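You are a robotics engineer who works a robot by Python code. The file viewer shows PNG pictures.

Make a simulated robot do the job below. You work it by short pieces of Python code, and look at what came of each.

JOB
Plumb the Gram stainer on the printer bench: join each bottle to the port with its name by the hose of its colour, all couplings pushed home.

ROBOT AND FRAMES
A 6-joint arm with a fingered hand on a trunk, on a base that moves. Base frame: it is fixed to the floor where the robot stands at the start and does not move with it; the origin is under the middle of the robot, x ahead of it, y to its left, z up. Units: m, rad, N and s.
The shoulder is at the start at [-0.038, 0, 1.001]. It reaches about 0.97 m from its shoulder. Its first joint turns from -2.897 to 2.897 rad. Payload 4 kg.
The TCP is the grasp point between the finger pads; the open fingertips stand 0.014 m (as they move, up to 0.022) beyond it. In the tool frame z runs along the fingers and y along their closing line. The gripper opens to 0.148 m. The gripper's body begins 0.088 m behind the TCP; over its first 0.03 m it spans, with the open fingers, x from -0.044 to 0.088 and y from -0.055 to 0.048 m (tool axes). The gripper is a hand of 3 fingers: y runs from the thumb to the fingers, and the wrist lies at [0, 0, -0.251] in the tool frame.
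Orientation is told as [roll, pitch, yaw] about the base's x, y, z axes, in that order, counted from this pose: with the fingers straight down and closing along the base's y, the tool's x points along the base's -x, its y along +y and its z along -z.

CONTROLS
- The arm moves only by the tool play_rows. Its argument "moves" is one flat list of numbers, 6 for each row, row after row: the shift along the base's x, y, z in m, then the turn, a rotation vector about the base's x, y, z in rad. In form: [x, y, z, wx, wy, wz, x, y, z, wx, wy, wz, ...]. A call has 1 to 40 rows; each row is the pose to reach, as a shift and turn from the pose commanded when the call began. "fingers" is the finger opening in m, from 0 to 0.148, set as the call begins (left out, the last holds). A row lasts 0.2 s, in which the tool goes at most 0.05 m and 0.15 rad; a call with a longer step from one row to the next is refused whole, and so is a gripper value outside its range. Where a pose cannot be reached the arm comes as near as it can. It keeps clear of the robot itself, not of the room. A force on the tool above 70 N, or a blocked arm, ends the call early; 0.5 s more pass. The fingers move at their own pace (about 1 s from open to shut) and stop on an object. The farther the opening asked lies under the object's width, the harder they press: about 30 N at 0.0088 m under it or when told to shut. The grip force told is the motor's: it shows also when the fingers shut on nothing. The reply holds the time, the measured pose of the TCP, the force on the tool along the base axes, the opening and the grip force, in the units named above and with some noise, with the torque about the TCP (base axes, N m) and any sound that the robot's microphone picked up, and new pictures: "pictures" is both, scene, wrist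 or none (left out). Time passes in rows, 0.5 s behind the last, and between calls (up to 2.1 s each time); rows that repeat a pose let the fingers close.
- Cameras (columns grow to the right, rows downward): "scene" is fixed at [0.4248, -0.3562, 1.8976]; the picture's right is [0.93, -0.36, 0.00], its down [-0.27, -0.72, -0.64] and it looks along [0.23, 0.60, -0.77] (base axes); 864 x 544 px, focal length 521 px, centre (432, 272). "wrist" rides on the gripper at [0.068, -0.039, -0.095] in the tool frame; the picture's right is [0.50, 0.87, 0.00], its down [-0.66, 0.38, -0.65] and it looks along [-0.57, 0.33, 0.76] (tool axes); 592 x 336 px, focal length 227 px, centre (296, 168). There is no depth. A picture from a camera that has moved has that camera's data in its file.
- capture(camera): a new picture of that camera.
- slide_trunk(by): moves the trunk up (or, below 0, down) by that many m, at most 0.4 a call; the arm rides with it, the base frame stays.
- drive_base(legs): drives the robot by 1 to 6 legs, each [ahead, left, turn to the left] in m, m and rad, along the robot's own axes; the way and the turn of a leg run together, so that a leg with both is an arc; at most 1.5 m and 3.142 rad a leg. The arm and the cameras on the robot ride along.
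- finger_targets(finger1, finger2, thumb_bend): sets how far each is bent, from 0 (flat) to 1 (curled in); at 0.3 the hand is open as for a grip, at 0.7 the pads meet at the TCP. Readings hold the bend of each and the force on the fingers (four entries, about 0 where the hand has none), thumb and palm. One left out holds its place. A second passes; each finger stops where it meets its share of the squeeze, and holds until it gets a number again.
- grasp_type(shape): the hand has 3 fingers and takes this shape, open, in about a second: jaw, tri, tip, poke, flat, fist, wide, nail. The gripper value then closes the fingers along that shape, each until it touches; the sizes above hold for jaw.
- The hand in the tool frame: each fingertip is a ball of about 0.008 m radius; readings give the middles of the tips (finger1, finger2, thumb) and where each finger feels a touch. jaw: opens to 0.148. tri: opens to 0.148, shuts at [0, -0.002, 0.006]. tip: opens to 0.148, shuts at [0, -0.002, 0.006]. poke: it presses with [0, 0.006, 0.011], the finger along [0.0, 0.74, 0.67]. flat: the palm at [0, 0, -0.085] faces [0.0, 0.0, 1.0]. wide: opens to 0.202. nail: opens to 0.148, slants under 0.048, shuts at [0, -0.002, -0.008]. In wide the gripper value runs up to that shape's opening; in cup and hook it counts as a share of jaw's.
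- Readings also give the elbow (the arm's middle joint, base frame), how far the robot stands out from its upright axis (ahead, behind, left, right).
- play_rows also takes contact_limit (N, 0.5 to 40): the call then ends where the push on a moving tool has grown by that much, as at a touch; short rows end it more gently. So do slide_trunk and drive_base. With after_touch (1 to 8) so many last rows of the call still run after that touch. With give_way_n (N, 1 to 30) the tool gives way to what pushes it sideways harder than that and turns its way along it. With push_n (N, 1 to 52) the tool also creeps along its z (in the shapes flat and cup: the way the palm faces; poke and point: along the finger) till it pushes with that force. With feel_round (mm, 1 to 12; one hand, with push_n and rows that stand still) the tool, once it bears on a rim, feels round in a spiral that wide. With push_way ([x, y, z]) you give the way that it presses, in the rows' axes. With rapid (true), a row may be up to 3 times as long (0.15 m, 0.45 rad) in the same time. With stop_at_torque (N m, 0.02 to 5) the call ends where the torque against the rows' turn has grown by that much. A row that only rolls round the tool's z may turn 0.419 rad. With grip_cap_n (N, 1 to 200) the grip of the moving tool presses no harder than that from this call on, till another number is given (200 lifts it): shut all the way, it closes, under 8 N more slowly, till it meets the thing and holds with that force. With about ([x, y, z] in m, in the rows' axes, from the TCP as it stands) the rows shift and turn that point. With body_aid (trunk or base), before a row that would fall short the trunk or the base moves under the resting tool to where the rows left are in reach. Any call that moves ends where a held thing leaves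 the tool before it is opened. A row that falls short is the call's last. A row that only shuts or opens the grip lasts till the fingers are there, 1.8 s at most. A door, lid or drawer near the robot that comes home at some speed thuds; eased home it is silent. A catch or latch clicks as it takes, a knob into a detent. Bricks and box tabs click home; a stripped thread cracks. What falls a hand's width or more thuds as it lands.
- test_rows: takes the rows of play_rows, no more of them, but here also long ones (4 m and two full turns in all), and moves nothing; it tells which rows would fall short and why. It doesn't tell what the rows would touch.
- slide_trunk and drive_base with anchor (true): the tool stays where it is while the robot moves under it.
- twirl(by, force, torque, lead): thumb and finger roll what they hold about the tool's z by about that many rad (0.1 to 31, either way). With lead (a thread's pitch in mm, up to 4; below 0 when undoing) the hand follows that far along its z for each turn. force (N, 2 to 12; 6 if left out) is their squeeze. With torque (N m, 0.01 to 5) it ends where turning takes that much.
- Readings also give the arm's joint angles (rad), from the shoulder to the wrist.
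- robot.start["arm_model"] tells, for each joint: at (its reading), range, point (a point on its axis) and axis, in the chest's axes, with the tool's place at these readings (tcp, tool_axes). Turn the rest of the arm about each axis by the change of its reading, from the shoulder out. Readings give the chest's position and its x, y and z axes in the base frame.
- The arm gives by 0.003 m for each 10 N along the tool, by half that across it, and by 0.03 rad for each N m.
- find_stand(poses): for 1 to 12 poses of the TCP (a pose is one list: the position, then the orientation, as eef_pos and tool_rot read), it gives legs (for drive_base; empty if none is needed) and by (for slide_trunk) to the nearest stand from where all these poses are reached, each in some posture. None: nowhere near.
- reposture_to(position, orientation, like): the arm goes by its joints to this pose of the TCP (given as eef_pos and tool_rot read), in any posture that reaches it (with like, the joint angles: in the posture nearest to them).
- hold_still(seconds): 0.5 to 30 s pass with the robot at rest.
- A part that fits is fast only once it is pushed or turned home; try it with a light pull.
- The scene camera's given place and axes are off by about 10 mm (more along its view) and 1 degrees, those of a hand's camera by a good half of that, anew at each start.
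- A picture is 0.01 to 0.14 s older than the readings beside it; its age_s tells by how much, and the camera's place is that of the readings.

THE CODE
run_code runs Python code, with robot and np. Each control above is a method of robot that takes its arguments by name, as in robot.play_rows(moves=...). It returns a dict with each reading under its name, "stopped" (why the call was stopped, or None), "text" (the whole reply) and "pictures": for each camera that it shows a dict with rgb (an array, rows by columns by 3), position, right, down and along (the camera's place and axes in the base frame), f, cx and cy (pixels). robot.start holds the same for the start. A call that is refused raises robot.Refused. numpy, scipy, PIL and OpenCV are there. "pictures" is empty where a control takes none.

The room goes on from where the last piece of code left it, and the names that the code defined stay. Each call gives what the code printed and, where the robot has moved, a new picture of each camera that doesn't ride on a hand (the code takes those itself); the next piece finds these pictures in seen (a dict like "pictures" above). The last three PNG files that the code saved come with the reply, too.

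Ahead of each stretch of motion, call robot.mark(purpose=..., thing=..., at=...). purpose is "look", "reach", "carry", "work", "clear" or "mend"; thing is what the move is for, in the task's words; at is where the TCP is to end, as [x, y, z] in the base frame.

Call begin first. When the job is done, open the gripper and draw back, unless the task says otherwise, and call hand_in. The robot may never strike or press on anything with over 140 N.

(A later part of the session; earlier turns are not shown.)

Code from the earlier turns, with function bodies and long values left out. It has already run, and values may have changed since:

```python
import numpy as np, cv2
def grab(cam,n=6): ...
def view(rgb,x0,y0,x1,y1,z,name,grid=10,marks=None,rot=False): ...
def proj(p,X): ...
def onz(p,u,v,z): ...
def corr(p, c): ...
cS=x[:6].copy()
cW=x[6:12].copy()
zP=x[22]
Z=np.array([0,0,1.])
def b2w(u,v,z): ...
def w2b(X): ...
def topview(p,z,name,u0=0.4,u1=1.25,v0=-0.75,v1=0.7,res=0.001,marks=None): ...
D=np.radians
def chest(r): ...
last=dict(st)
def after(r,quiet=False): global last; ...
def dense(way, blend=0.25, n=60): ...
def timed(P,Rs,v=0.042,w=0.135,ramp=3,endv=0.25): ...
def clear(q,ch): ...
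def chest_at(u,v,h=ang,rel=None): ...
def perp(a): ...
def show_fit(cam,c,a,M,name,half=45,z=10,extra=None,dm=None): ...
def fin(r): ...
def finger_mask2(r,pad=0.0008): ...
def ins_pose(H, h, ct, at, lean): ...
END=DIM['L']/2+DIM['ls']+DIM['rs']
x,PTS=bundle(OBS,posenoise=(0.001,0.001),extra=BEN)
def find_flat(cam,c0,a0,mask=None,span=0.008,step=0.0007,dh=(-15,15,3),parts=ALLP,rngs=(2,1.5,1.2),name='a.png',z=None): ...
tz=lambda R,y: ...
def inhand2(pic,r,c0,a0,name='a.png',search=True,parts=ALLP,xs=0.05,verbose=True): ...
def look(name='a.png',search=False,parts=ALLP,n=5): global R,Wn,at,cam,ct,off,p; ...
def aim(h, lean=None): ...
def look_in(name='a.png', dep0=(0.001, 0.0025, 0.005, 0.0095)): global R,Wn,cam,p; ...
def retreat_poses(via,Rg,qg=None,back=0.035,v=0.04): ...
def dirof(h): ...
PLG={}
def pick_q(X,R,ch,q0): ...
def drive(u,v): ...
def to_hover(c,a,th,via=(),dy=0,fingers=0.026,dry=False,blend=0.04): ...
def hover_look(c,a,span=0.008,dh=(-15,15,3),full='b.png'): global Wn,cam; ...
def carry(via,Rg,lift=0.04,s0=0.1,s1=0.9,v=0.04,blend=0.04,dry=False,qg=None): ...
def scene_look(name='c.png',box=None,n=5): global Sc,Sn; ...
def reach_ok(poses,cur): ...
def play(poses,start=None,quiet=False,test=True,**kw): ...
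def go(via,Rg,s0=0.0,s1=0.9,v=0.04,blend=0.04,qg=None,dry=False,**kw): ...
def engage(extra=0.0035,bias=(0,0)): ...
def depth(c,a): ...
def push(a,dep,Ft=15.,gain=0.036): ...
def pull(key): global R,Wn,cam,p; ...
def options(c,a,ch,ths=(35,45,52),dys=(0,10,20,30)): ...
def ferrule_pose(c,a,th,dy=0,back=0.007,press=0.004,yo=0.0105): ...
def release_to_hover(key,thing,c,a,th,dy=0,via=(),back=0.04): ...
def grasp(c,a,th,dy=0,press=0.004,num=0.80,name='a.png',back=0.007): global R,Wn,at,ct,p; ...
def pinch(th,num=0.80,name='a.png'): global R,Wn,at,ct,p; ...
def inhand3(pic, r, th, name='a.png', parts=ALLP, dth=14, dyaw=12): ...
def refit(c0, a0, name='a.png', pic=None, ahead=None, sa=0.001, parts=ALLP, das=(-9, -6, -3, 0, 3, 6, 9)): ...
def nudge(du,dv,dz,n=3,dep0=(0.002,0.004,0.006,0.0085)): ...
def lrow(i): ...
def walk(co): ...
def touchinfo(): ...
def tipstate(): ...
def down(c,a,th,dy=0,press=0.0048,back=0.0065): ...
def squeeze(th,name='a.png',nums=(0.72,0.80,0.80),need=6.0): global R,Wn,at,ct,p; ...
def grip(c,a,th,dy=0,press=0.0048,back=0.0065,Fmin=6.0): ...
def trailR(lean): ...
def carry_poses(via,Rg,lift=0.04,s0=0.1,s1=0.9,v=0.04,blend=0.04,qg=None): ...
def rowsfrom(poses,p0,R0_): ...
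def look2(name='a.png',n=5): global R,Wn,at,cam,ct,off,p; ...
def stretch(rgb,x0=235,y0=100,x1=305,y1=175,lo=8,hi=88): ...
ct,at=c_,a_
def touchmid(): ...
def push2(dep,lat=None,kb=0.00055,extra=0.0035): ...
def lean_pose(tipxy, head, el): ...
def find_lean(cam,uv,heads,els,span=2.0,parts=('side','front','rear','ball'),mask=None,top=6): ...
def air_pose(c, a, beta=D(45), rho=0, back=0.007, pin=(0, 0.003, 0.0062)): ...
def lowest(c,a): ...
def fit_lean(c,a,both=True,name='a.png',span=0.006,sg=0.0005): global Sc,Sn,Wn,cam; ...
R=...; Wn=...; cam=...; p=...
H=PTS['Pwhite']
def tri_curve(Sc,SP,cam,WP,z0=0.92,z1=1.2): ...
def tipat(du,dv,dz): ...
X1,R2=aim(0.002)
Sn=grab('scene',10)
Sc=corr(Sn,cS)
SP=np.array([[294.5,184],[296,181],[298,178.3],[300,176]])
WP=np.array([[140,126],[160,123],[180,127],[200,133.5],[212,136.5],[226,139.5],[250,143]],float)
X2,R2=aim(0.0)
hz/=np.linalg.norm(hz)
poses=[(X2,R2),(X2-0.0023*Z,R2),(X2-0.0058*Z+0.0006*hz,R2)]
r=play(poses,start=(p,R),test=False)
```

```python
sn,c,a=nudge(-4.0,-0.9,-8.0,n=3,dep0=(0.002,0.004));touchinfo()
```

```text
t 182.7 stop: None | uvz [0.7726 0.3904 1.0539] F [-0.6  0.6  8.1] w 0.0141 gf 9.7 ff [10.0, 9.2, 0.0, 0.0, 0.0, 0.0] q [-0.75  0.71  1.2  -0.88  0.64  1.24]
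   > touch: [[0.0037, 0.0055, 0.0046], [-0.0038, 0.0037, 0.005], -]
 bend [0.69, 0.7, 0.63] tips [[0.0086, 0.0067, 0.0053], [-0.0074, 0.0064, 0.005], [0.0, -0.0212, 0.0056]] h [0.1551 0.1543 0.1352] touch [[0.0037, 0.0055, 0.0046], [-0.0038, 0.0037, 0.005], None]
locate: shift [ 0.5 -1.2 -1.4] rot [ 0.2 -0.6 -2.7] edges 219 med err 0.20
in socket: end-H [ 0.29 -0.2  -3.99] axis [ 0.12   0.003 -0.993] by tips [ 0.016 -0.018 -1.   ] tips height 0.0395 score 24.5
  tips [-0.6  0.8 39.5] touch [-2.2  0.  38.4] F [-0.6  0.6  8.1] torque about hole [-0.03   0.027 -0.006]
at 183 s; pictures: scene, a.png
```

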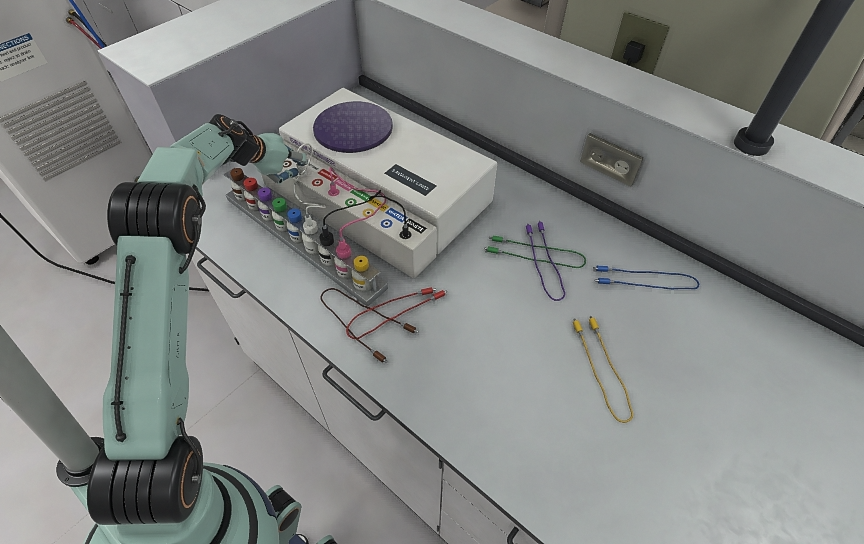

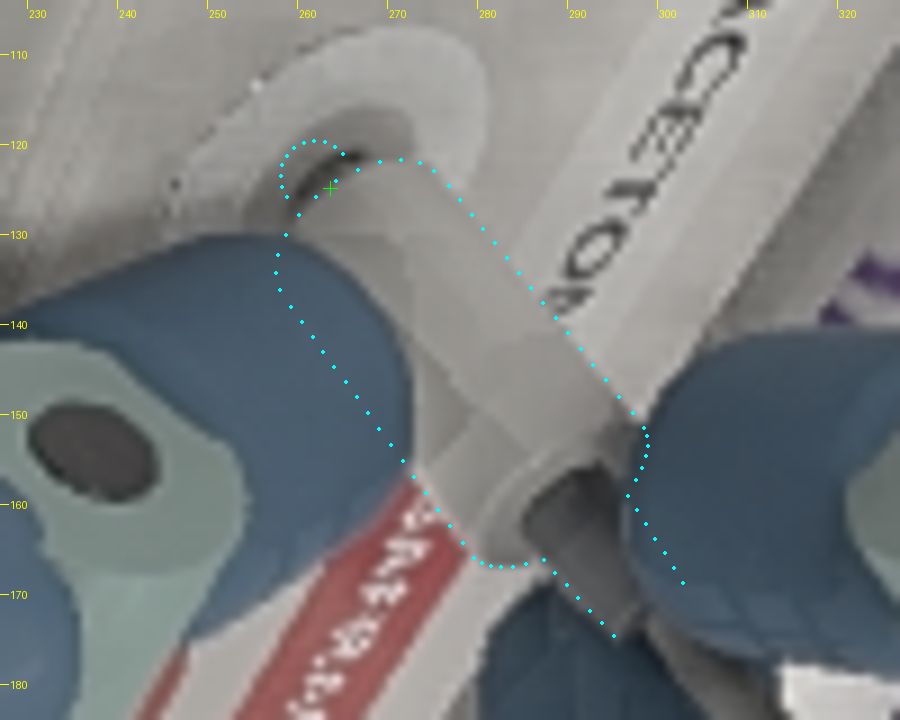

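```python
sn,c,a=nudge(0.8,0.0,-9.0,n=4,dep0=(0.004,0.006));touchinfo()
```

```text
t 183.6 stop: None | uvz [0.774  0.3908 1.0476] F [ 0.8  0.9 13.8] w 0.0157 gf 10.6 ff [10.8, 9.6, 0.0, 0.0, 0.0, 0.0] q [-0.74  0.72  1.2  -0.89  0.63  1.25]
   > touch: [[0.0036, 0.0063, 0.0039], [-0.0019, 0.0061, 0.0039], -]
   > heard: snap
 bend [0.69, 0.69, 0.63] tips [[0.0076, 0.0087, 0.0051], [-0.0071, 0.0082, 0.0052], [0.0, -0.0212, 0.0056]] h [0.1503 0.1491 0.129 ] touch [[0.0036, 0.0063, 0.0039], [-0.0019, 0.0061, 0.0039], None]
locate: shift [-0.3 -1.4 -1.3] rot [-0.8 -0.2 -1.5] edges 240 med err 0.18
in socket: end-H [-0.06  0.33 -9.06] axis [ 0.051  0.013 -0.999] by tips [-0.039 -0.019 -0.999] tips height 0.0346 score 22.3
  tips [ 1.4  0.7 34.6] touch [-1.1  1.1 33.9] F [ 0.8  0.9 13.8] torque about hole [-0.028  0.068  0.003]
at 184 s; pictures: scene, a.png
```

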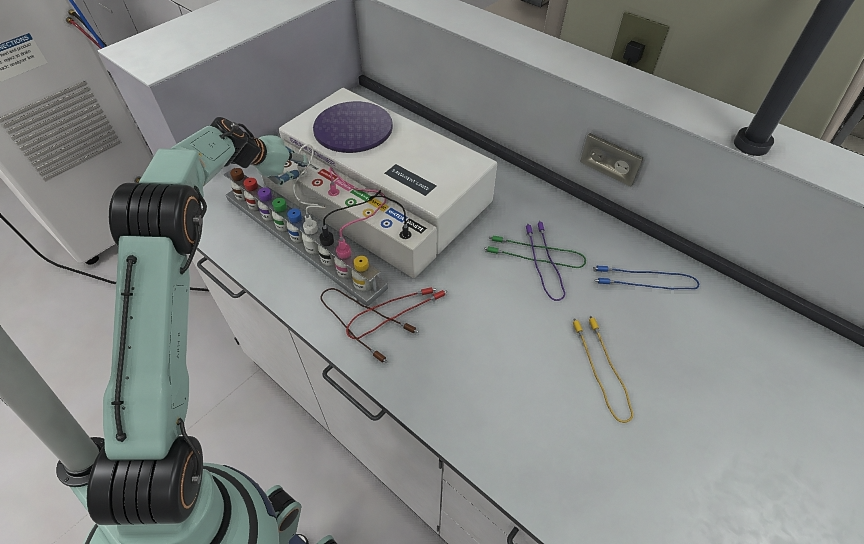

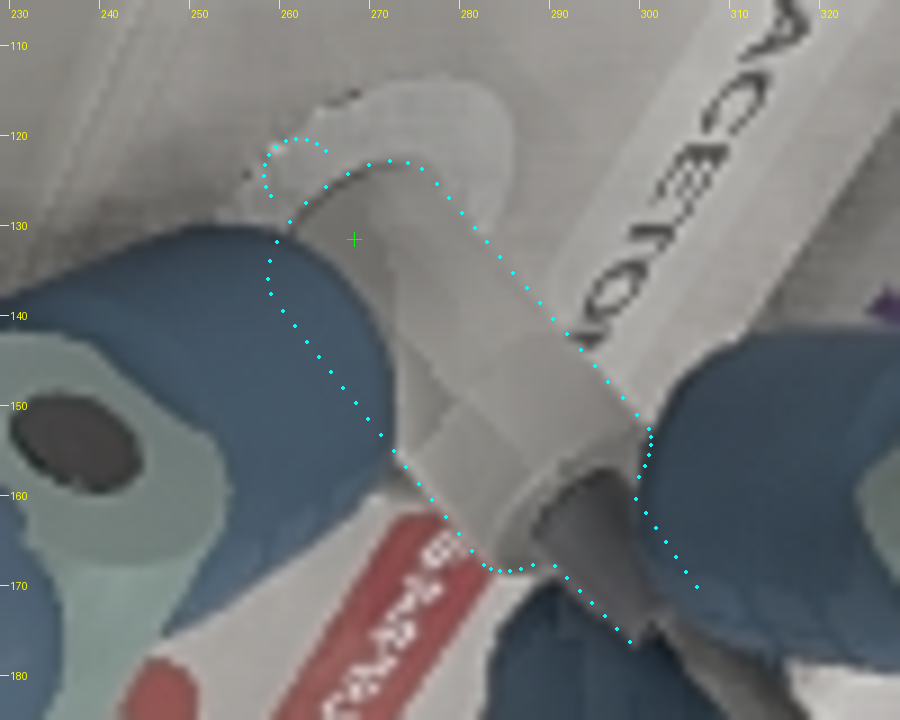

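```python
pull('Pwhite');touchinfo()
Sn=grab('scene',12);Sc=corr(Sn,cS)
SP_=dict(parts=('side','front','rear'),rngs=(1.2,1),name=None)
for k_,(u_,v_,h_) in dict(r1=(0.763,-0.04,-35),r2=(0.773,-0.068,-22),br1=(0.567,-0.074,-90),br2=(0.663,-0.075,-80)).items():
    PLG[k_]=find_flat(Sc,b2w(u_,v_,zP),dirof(h_),span=0.006,dh=(-15,15,3),**SP_)
def plugmarks(keys):
    m=[]
    for k_ in keys:
        c_,a_=PLG[k_];n_=np.cross(Z,a_)
        m+=[w2b(c_),w2b(c_+END*a_),w2b(c_-0.0195*a_),w2b(c_-0.0255*a_+0.018*n_),w2b(c_-0.0255*a_-0.018*n_)]
    return m
topview(Sc,zP,'c.png',u0=0.52,u1=0.82,v0=-0.14,v1=0.22,res=0.0003,marks=plugmarks(['r1','r2','br1','br2']))
```

```text
t 184.9 stop: None | uvz [0.7751 0.3917 1.0511] F [ 0.   0.4 -1.5] w 0.0129 gf 7.8 ff [8.4, 7.6, 0.1, 0.1, 0.0, 0.0] q [-0.74  0.72  1.18 -0.86  0.65  1.21]
   > touch: [[0.0026, 0.0029, 0.0045], [-0.0016, 0.0027, 0.0037], -]
 bend [0.7, 0.7, 0.63] tips [[0.0075, 0.0046, 0.005], [-0.0065, 0.0054, 0.005], [0.0, -0.0212, 0.0056]] h [0.151  0.1508 0.1326] touch [[0.0026, 0.0029, 0.0045], [-0.0016, 0.0027, 0.0037], None]
locate: shift [ 1.1 -1.8 -1.1] rot [-1.8  1.1 -1.5] edges 189 med err 0.22
  tips [ 1.3  1.2 36. ] touch [-0.9  1.1 35.1] F [ 0.   0.4 -1.5] torque about hole [-0.021 -0.017 -0.003]
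flat: uvz [ 0.765  -0.0404  0.9068] head -34.4 tilt -0.00 score 54/56
flat: uvz [ 0.7757 -0.069   0.9068] head -19.6 tilt -0.00 score 54/56
flat: uvz [ 0.5681 -0.0748  0.9068] head -88.6 tilt 0.00 score 54/56
flat: uvz [ 0.663  -0.0767  0.9068] head -79.5 tilt 0.00 score 54/56
at 185 s; pictures: scene, a.png, c.png
```

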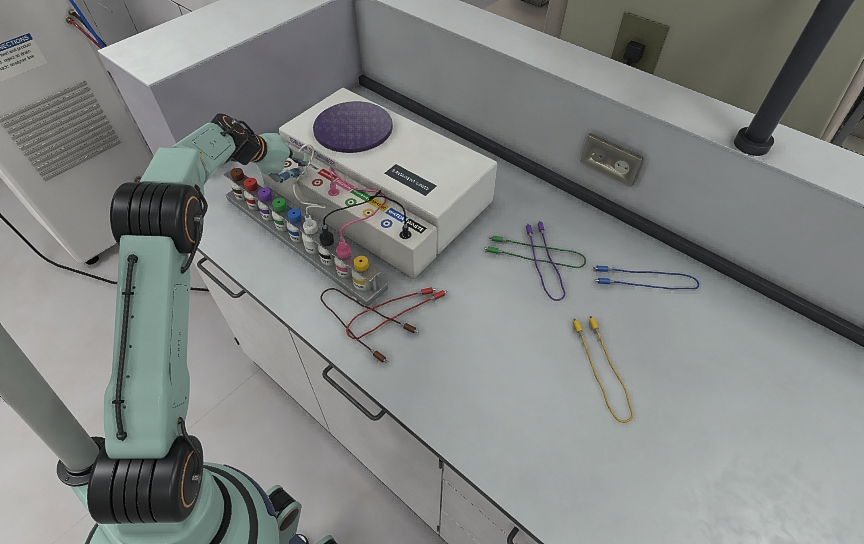

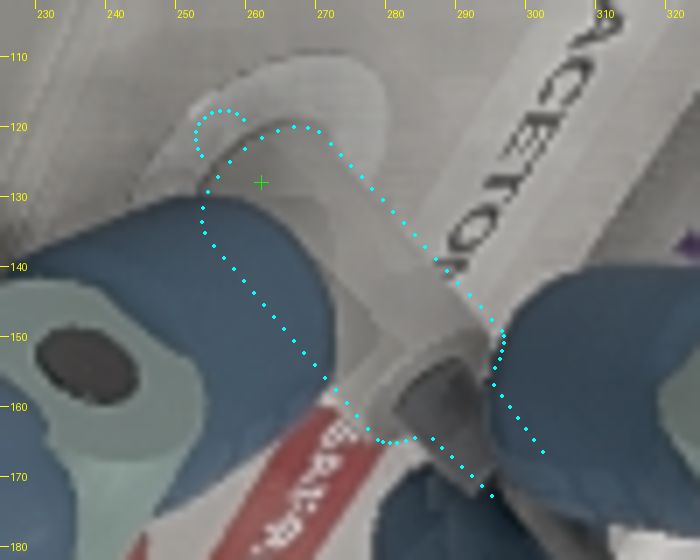

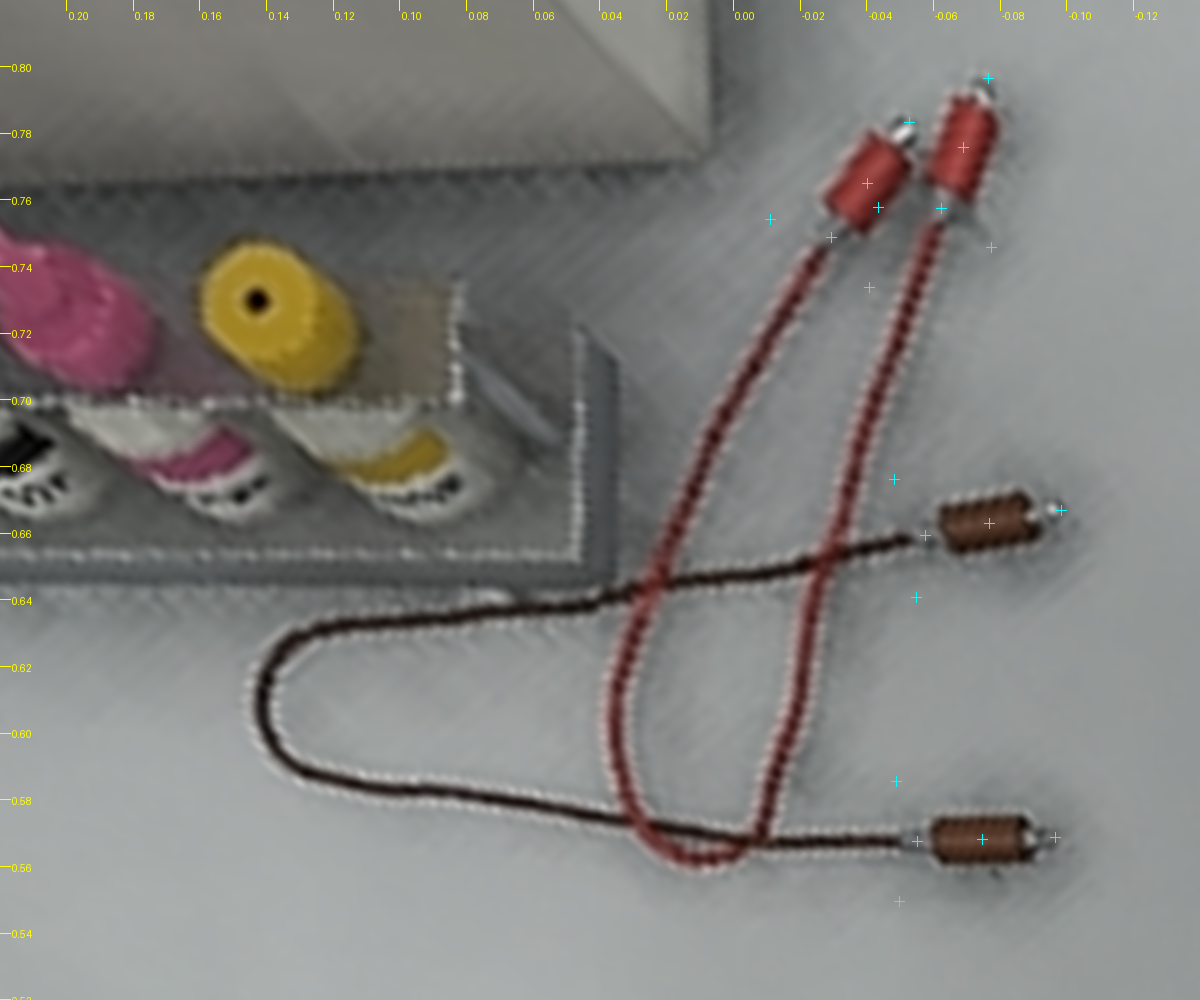

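```python
c,a=PLG['r2'];options(c,a,chest(last),ths=(45,),dys=(0,6))
r=release_to_hover('Pwhite','red hose coupling',c,a,D(45),via=[b2w(0.69,0.30,1.19),b2w(0.69,0.03,1.17)])
c,a=hover_look(c,a,span=0.008)
c1_,a1_=find_flat(cam,*PLG['r1'],mask=finger_mask2(last),span=0.008,name=None)
```

```text
45 0 (array([-0.1 ,  0.54,  1.99, -2.23,  0.42, -0.55]), array([0.015, 9.   ])) [0.032 2.   ]
45 6 (array([-0.07,  0.53,  2.01, -2.49,  0.38, -0.4 ]), array([0.015, 9.   ])) [0.042 2.   ]
rows 28 err 0.0000 margin [2.07 1.44 0.38 0.64 1.33 1.74] min|j6| 0.42 maxstep 0.14 clear 0.015 (part 9,row 27) qend [-0.1   0.54  1.99 -2.23  0.42 -0.55]
t 191.4 stop: None | uvz [ 0.7287 -0.0505  0.9519] F [-1.  -0.6 -0.1] w 0.0265 gf 0.1 ff [0.0, 0.0, 0.0, 0.0, 0.0, 0.1] q [-0.14  0.42  2.09 -2.13  0.41 -0.63]
flat: uvz [ 0.7745 -0.0646  0.9066] head -19.9 tilt -0.01 score 65/67
flat: uvz [ 0.7649 -0.0367  0.9066] head -35.1 tilt -0.00 score 60/67
at 191 s; pictures: scene, a.png, b.png
```

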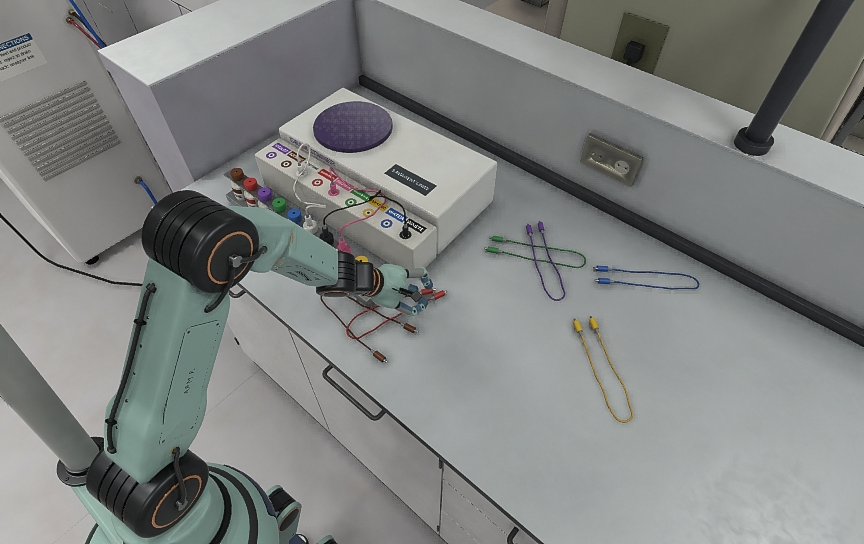

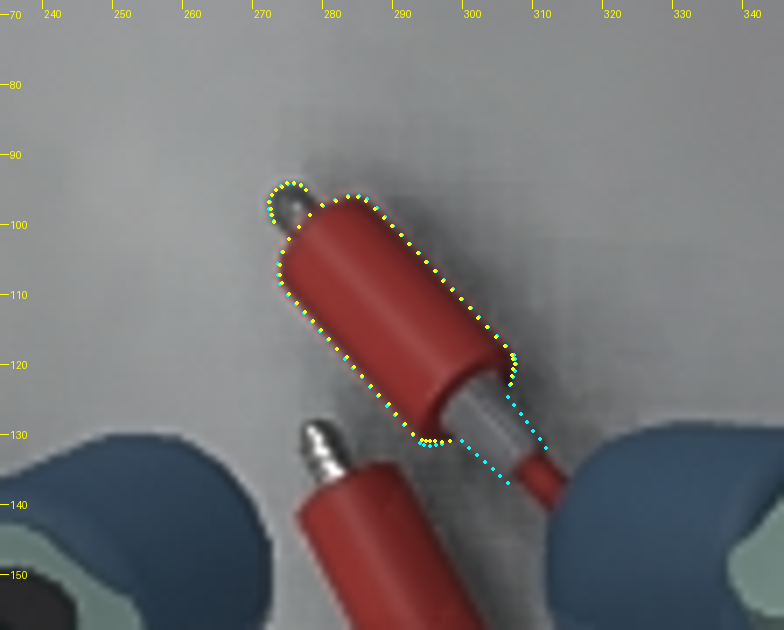

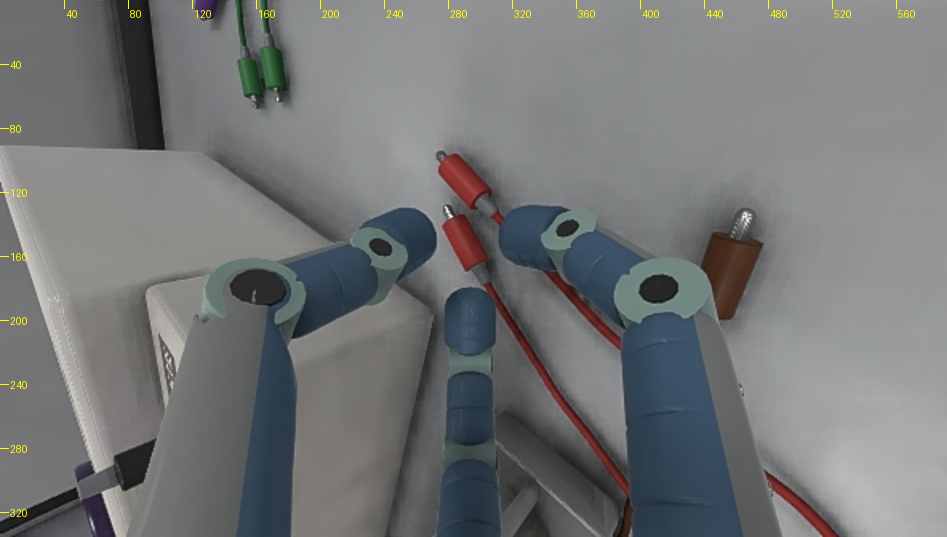

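```python
r=after(robot.finger_targets(finger1=0.655,finger2=0.655));fin(r)
if down(c,a,D(45),dy=D(6),press=0.0062,back=0.0062): 
    Wn=grab('wrist',3);cam=corr(Wn,cW);show_fit(cam,c,a,None,'a.png',half=50,z=8)
```

```text
t 192.3 stop: None | uvz [ 0.7291 -0.0503  0.9518] F [ 0.6  0.1 -0.5] w 0.0182 gf 0.1 ff [0.1, 0.0, 0.0, 0.1, 0.0, 0.1] q [-0.14  0.42  2.08 -2.13  0.41 -0.63]
 bend [0.65, 0.65, 0.63] tips [[0.0146, 0.009, 0.0055], [-0.0146, 0.0098, 0.0061], [0.0, -0.0212, 0.0056]] h [0.0415 0.0406 0.0629] touch None
t 193.8 stop: None | uvz [ 0.7536 -0.0565  0.9168] F [-0.8  0.3  6. ] w 0.0168 gf 2.8 ff [2.4, 3.6, 0.0, 0.0, 0.1, 0.0] q [-0.08  0.53  2.02 -2.44  0.38 -0.44]
   > touch: [[0.0118, 0.0114, 0.0141], [-0.0121, 0.0111, 0.013], -]
 bend [0.66, 0.66, 0.63] tips [[0.015, 0.0064, 0.005], [-0.0153, 0.0067, 0.0044], [0.0, -0.0212, 0.0056]] h [0.0088 0.0089 0.0278] touch [[0.0118, 0.0114, 0.0141], [-0.0121, 0.0111, 0.013], None]
at 194 s; pictures: scene, a.png
```

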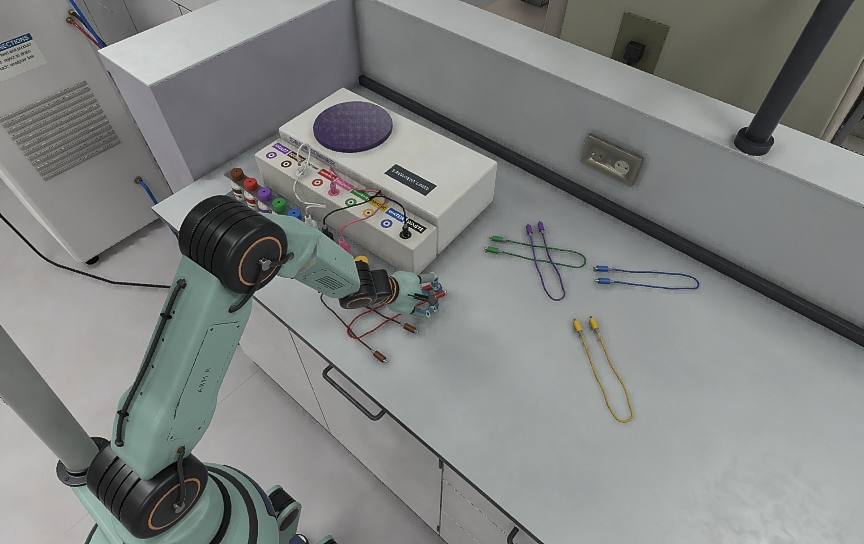

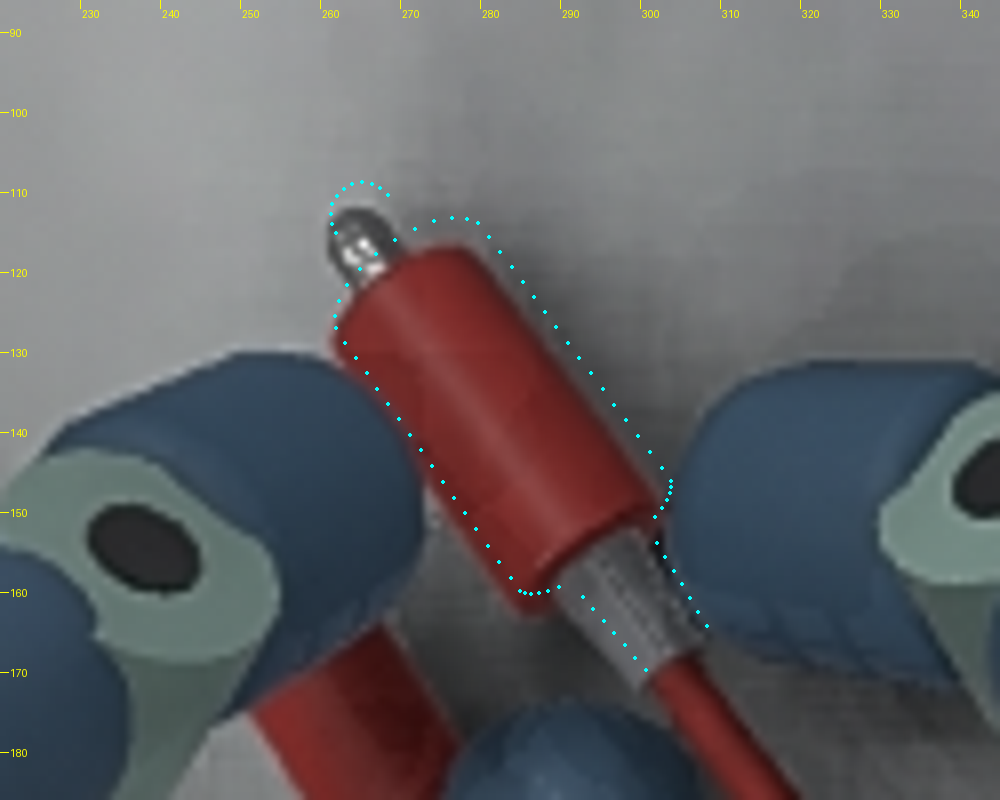

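```python
squeeze(D(45))
```

```text
t 194.8 stop: None | uvz [ 0.753  -0.0568  0.9131] F [-0.7 -0.2  1.6] w 0.0088 gf 9.3 ff [9.6, 9.5, 0.1, 0.0, 0.0, 0.1] q [-0.08  0.53  2.02 -2.45  0.39 -0.43]
   > touch: [[0.0028, 0.0025, 0.0086], [-0.0029, 0.0022, 0.0076], -]
 bend [0.7, 0.7, 0.63] tips [[0.0075, 0.002, 0.006], [-0.0078, 0.0005, 0.0069], [0.0, -0.0212, 0.0056]] h [0.0074 0.0078 0.024 ] touch [[0.0028, 0.0025, 0.0086], [-0.0029, 0.0022, 0.0076], None]
in hand c [ 0.     -0.0135  0.0229] a [ 0.0309 -0.7206  0.6926] angle 46.1 rear ahead of tips 0.0095 axis off [-0.0005  0.0011  0.0012] edges 46.0 end [ 0.0007 -0.0293  0.0381]
at 195 s; pictures: scene, a.png
```

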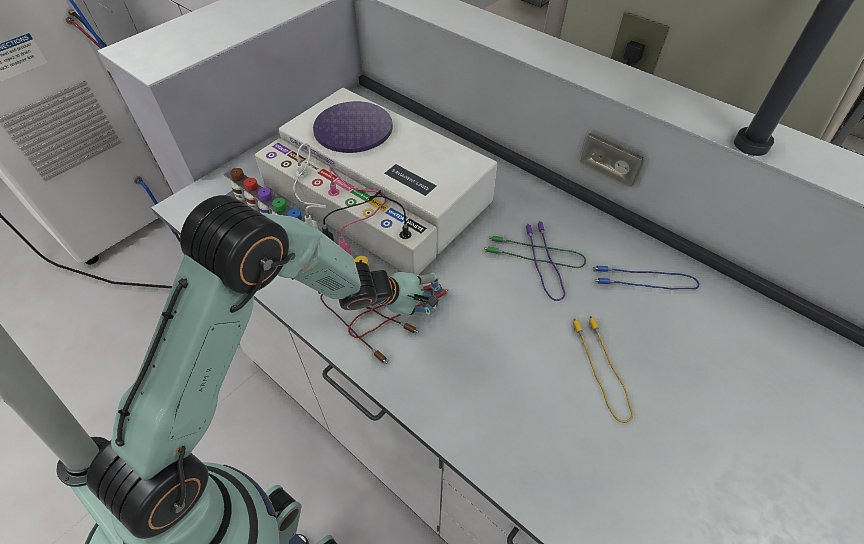

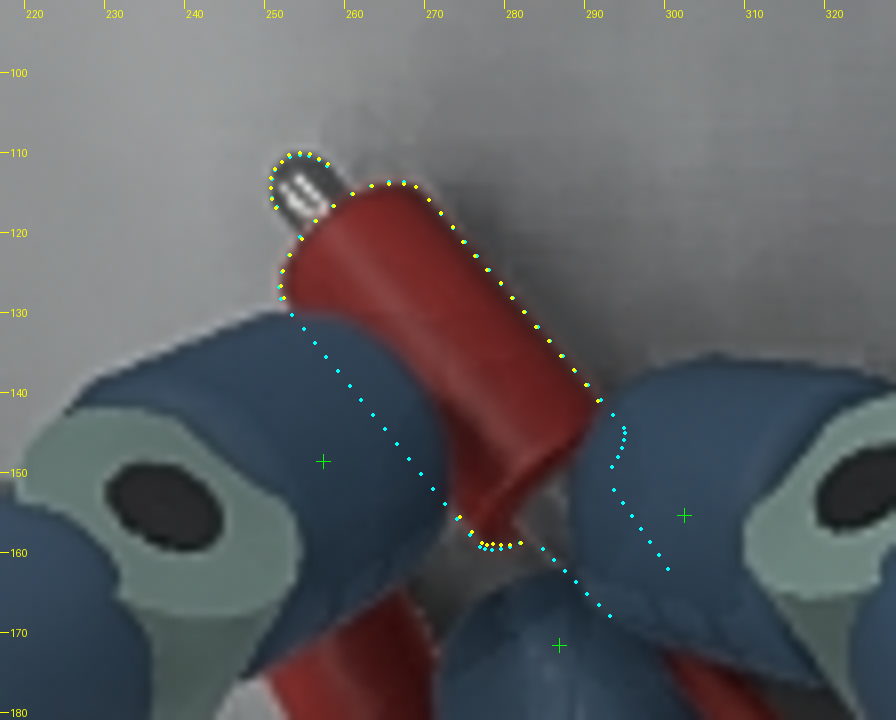

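```python
for nm,uv in dict(caster=(92,263),corner=(84,262),left=(0,196),cable1=(110,284),cable2=(205,289),cable0=(40,255)).items(): print(nm,w2b(onz(Sc,uv[0],uv[1],0.0)).round(2))
print(last['stands out'],w2b(np.r_[last['robot x, y, heading'][:2],0]))
H=PTS['Cred'];SKIP=()
via=[b2w(0.73,-0.06,1.10),b2w(0.68,-0.04,1.33),b2w(0.54,0.05,1.375)]
carry(via,trailR(182),s0=0.1,s1=0.95,blend=0.05,dry=True)
for vb in (0.15,0.2,0.25,0.3):
    ch=chest_at(0.16,vb)
    for k_ in ('Cred','Pred','Cbrown','Pbrown'):
        X,R_=ins_pose(PTS[k_],0.0,ct,at,D(185));q=pick_q(X,R_,ch,np.array([-0.6,0.3,1.8,-1,0.5,1.4]));print(vb,k_,q.round(2),np.round(clear(q,ch),3))
```

```text
caster [0.38 1.7  0.  ]
corner [0.36 1.73 0.  ]
left [0.3  2.49 0.  ]
cable1 [0.37 1.52 0.  ]
cable2 [0.63 1.16 0.  ]
cable0 [0.24 1.93 0.  ]
[0.62, 0.283, 0.33, 0.26] [ 0.162  -0.0545  0.    ]
rows 28 err 0.0000 margin [2.33 0.98 0.44 0.55 1.04 2.38] min|j6| 0.33 maxstep 0.14 clear 0.028 (part 9,row 0) qend [-0.53 -0.49  1.84 -0.5   0.97  0.57]
0.15 Cred [-0.73  0.36  1.87 -1.43  0.52  1.78] [ 0.05 10.  ]
0.15 Pred [-0.35  0.34  1.81 -1.31  0.23  1.41] [ 0.044 10.   ]
0.15 Cbrown [-0.81  0.45  1.73 -1.32  0.6   1.7 ] [ 0.049 10.   ]
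0.15 Pbrown [-0.56  0.45  1.64 -1.19  0.42  1.4 ] [ 0.043 10.   ]
0.2 Cred [-0.64  0.28  1.98 -1.55  0.45  1.85] [ 0.05 10.  ]
0.2 Pred [-0.25  0.3   1.87 -1.35  0.15  1.39] [ 0.044 10.   ]
0.2 Cbrown [-0.74  0.37  1.86 -1.42  0.53  1.77] [ 0.049 10.   ]
0.2 Pbrown [-0.48  0.39  1.73 -1.25  0.34  1.42] [ 0.043 10.   ]
0.25 Cred [-0.54  0.22  2.08 -1.69  0.38  1.93] [ 0.05 10.  ]
0.25 Pred [-0.14  0.28  1.9  -1.3   0.06  1.28] [ 0.044 10.   ]
0.25 Cbrown [-0.65  0.29  1.97 -1.53  0.46  1.84] [ 0.049 10.   ]
0.25 Pbrown [-0.38  0.34  1.81 -1.32  0.26  1.44] [ 0.043 10.   ]
0.3 Cred [-0.43  0.17  2.15 -1.87  0.3   2.04] [ 0.05 10.  ]
0.3 Pred [-0.03  0.27  1.92  1.3   0.04 -1.39] [ 0.044 10.   ]
0.3 Cbrown [-0.56  0.23  2.06 -1.67  0.39  1.91] [ 0.049 10.   ]
0.3 Pbrown [-0.28  0.3   1.87 -1.38  0.17  1.44] [ 0.043 10.   ]
at 195 s; pictures: none, as the robot has not moved
```

```python
Xi,Ri=ins_pose(H,0.016,ct,at,D(185))
via=[b2w(0.73,-0.06,1.10),b2w(0.68,-0.045,1.33),b2w(0.565,0.02,1.375)]
robot.mark(purpose='carry',thing='red hose coupling to the SAFRANIN bottle',at=Xi.tolist())
r=carry(via,trailR(185),s0=0.1,s1=0.95,blend=0.05);fin(r)
Sn=grab('scene',3);Sc=corr(Sn,cS);view(Sn['rgb'],200,120,500,420,3.5,'c.png',grid=20)
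Wn=grab('wrist',3);view(Wn['rgb'],0,0,592,336,2,'b.png',grid=40)
```

```text
rows 27 err 0.0000 margin [2.57 1.   0.46 0.55 1.14 2.38] min|j6| 0.33 maxstep 0.14 clear 0.028 (part 9,row 0) qend [-0.29 -0.47  1.82 -0.23  0.87  0.23]
t 201.1 stop: stopped in row 28: the held thing left the tool; the commanded pose is now the measured one | uvz [0.5737 0.0137 1.3734] F [0.6 0.5 0.1] w 0.0083 gf 0.1 ff [0.0, 0.1, 0.0, 0.0, 0.0, 0.1] q [-0.27 -0.44  1.8  -0.24  0.87  0.24]
   > heard: thud, thud
   > stopped in row 28: the held thing left the tool; the commanded pose is now the measured one
 bend [0.71, 0.71, 0.63] tips [[0.0046, 0.0025, 0.0036], [-0.006, 0.0017, 0.0052], [0.0, -0.0212, 0.0056]] h [0.4725 0.4712 0.4543] touch None
at 202 s; pictures: scene, c.png, b.png
```

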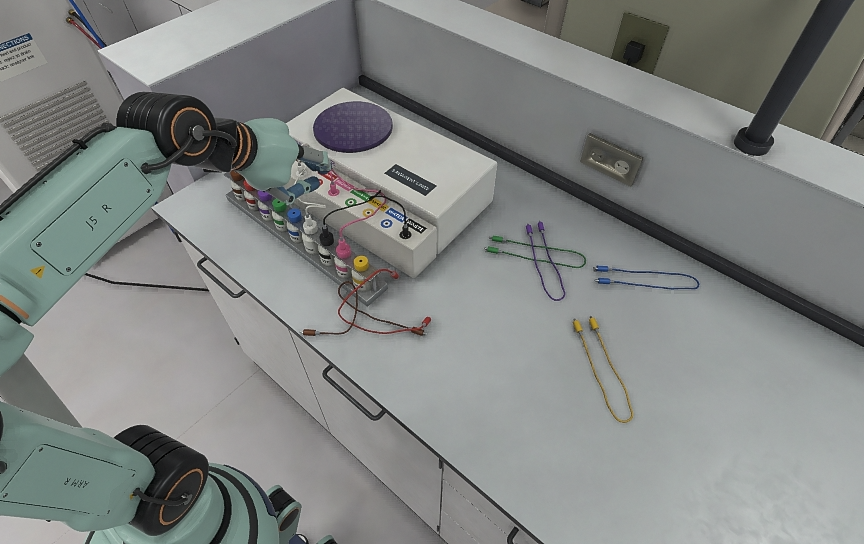

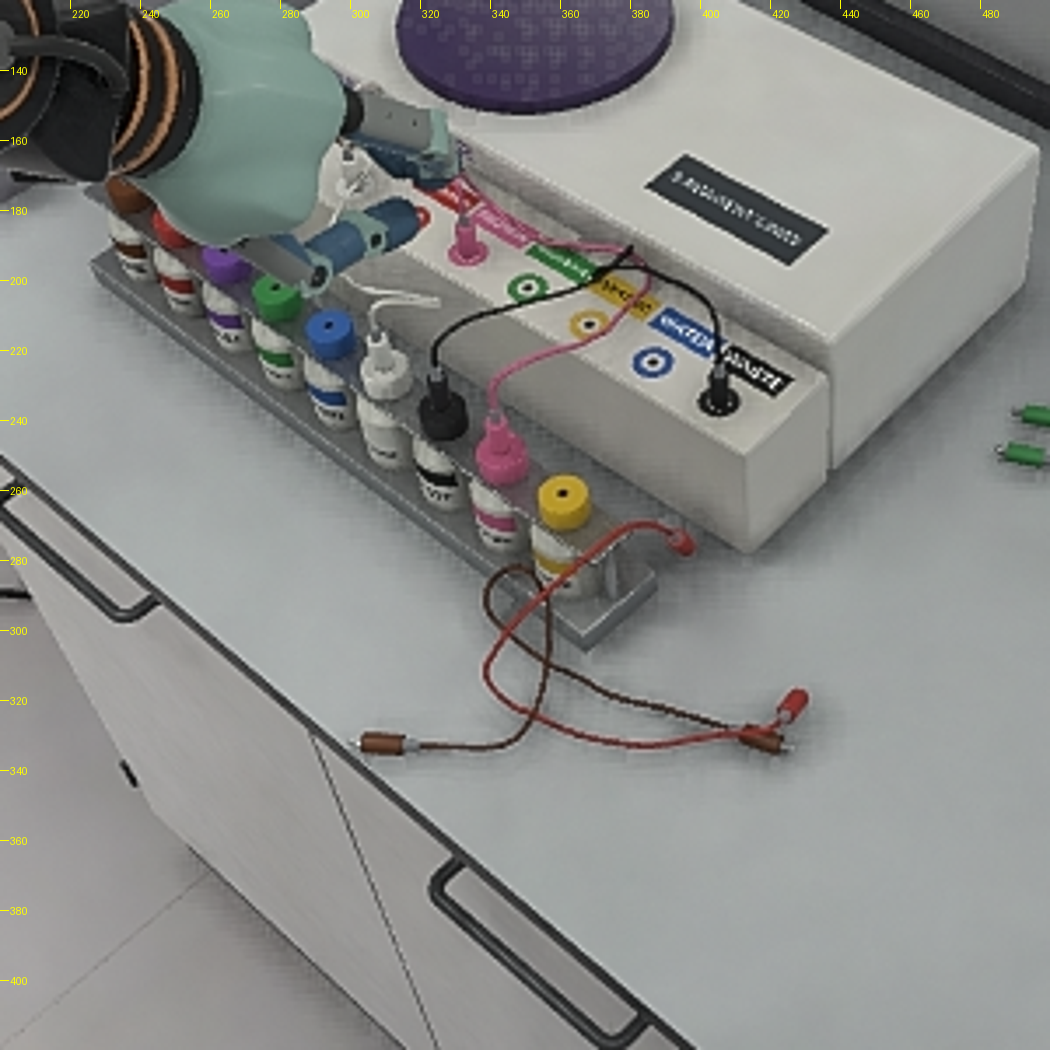

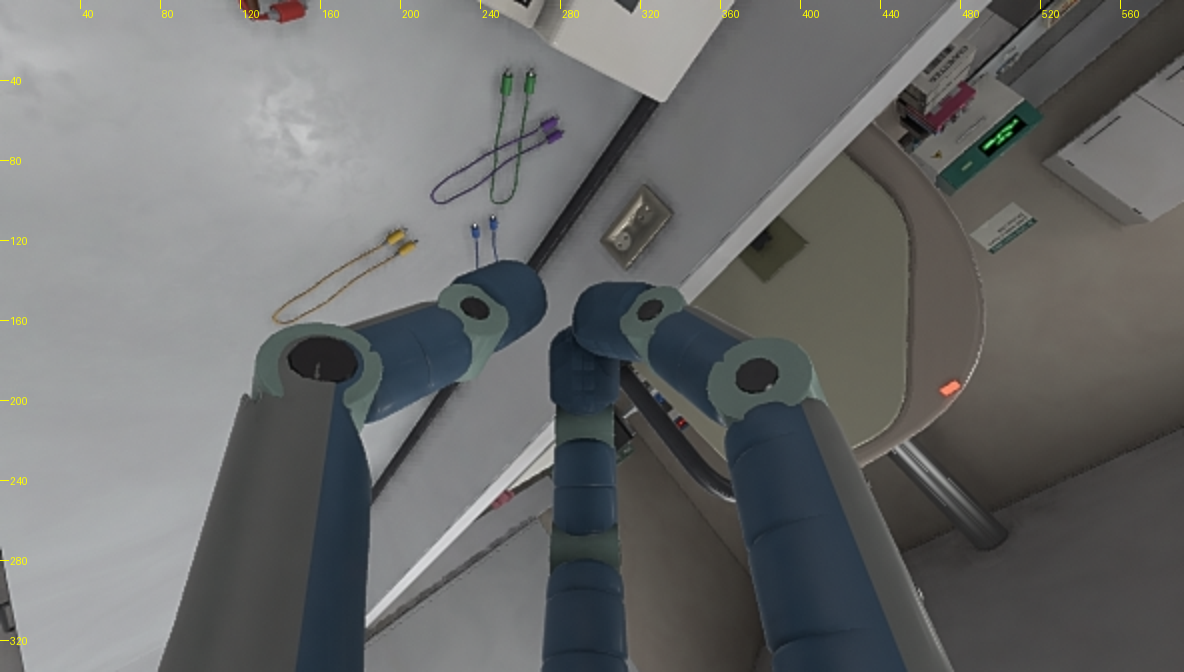

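```python
MISHAPS=['white hose dragged red and brown ~25 cm','red hose slipped from the pinch ~45 cm above the bench and fell on the bench, shifting the brown hose']
Sn=grab('scene',16);Sc=corr(Sn,cS);topview(Sc,0.905,'c.png',u0=0.47,u1=0.82,v0=-0.16,v1=0.2,res=0.0003)
view(Sn['rgb'],290,255,450,350,8,'b.png',grid=10)
print(last['text'])
```

```text
clock: 201.1
eef_pos: [0.5026, 0.2795, 1.3722]
tool_rot: [0.796, -0.036, -0.995]
force: [0.3, 0.7, 0.1]
torque: [0.01, 0.0, -0.02]
width: 0.0083
gripper_force: 0.1
shape: fingers
bend: [0.71, 0.71, 0.63]
finger forces: [0.0, 0.1, 0.0, 0.0, 0.0, 0.1]
fingertips: [[0.0046, 0.0025, 0.0036], [-0.006, 0.0017, 0.0052], [0.0, -0.0212, 0.0056]]
joint angles: [-0.272, -0.443, 0.0, 1.805, -0.243, 0.871, 0.236]
elbow: [0.0972, -0.0481, 1.4847]
joints allow a turn about the tool's z of: [2.793, -3.142]
trunk travel left (down, up): [-0.268, 0.049]
robot x, y, heading: [0.1689, 0.0271, 0.489]
stands out: [0.431, 0.283, 0.33, 0.26]
chest position: [0.1189, 0.0015, 1.1208]
chest axes: [[0.8729, 0.4673, -0.1403], [-0.4719, 0.8816, -0.0001], [0.1236, 0.0663, 0.9901]]
heard: thud, thud
stopped in row 28: the held thing left the tool; the commanded pose is now the measured one
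at 202 s; pictures: c.png, b.png
```

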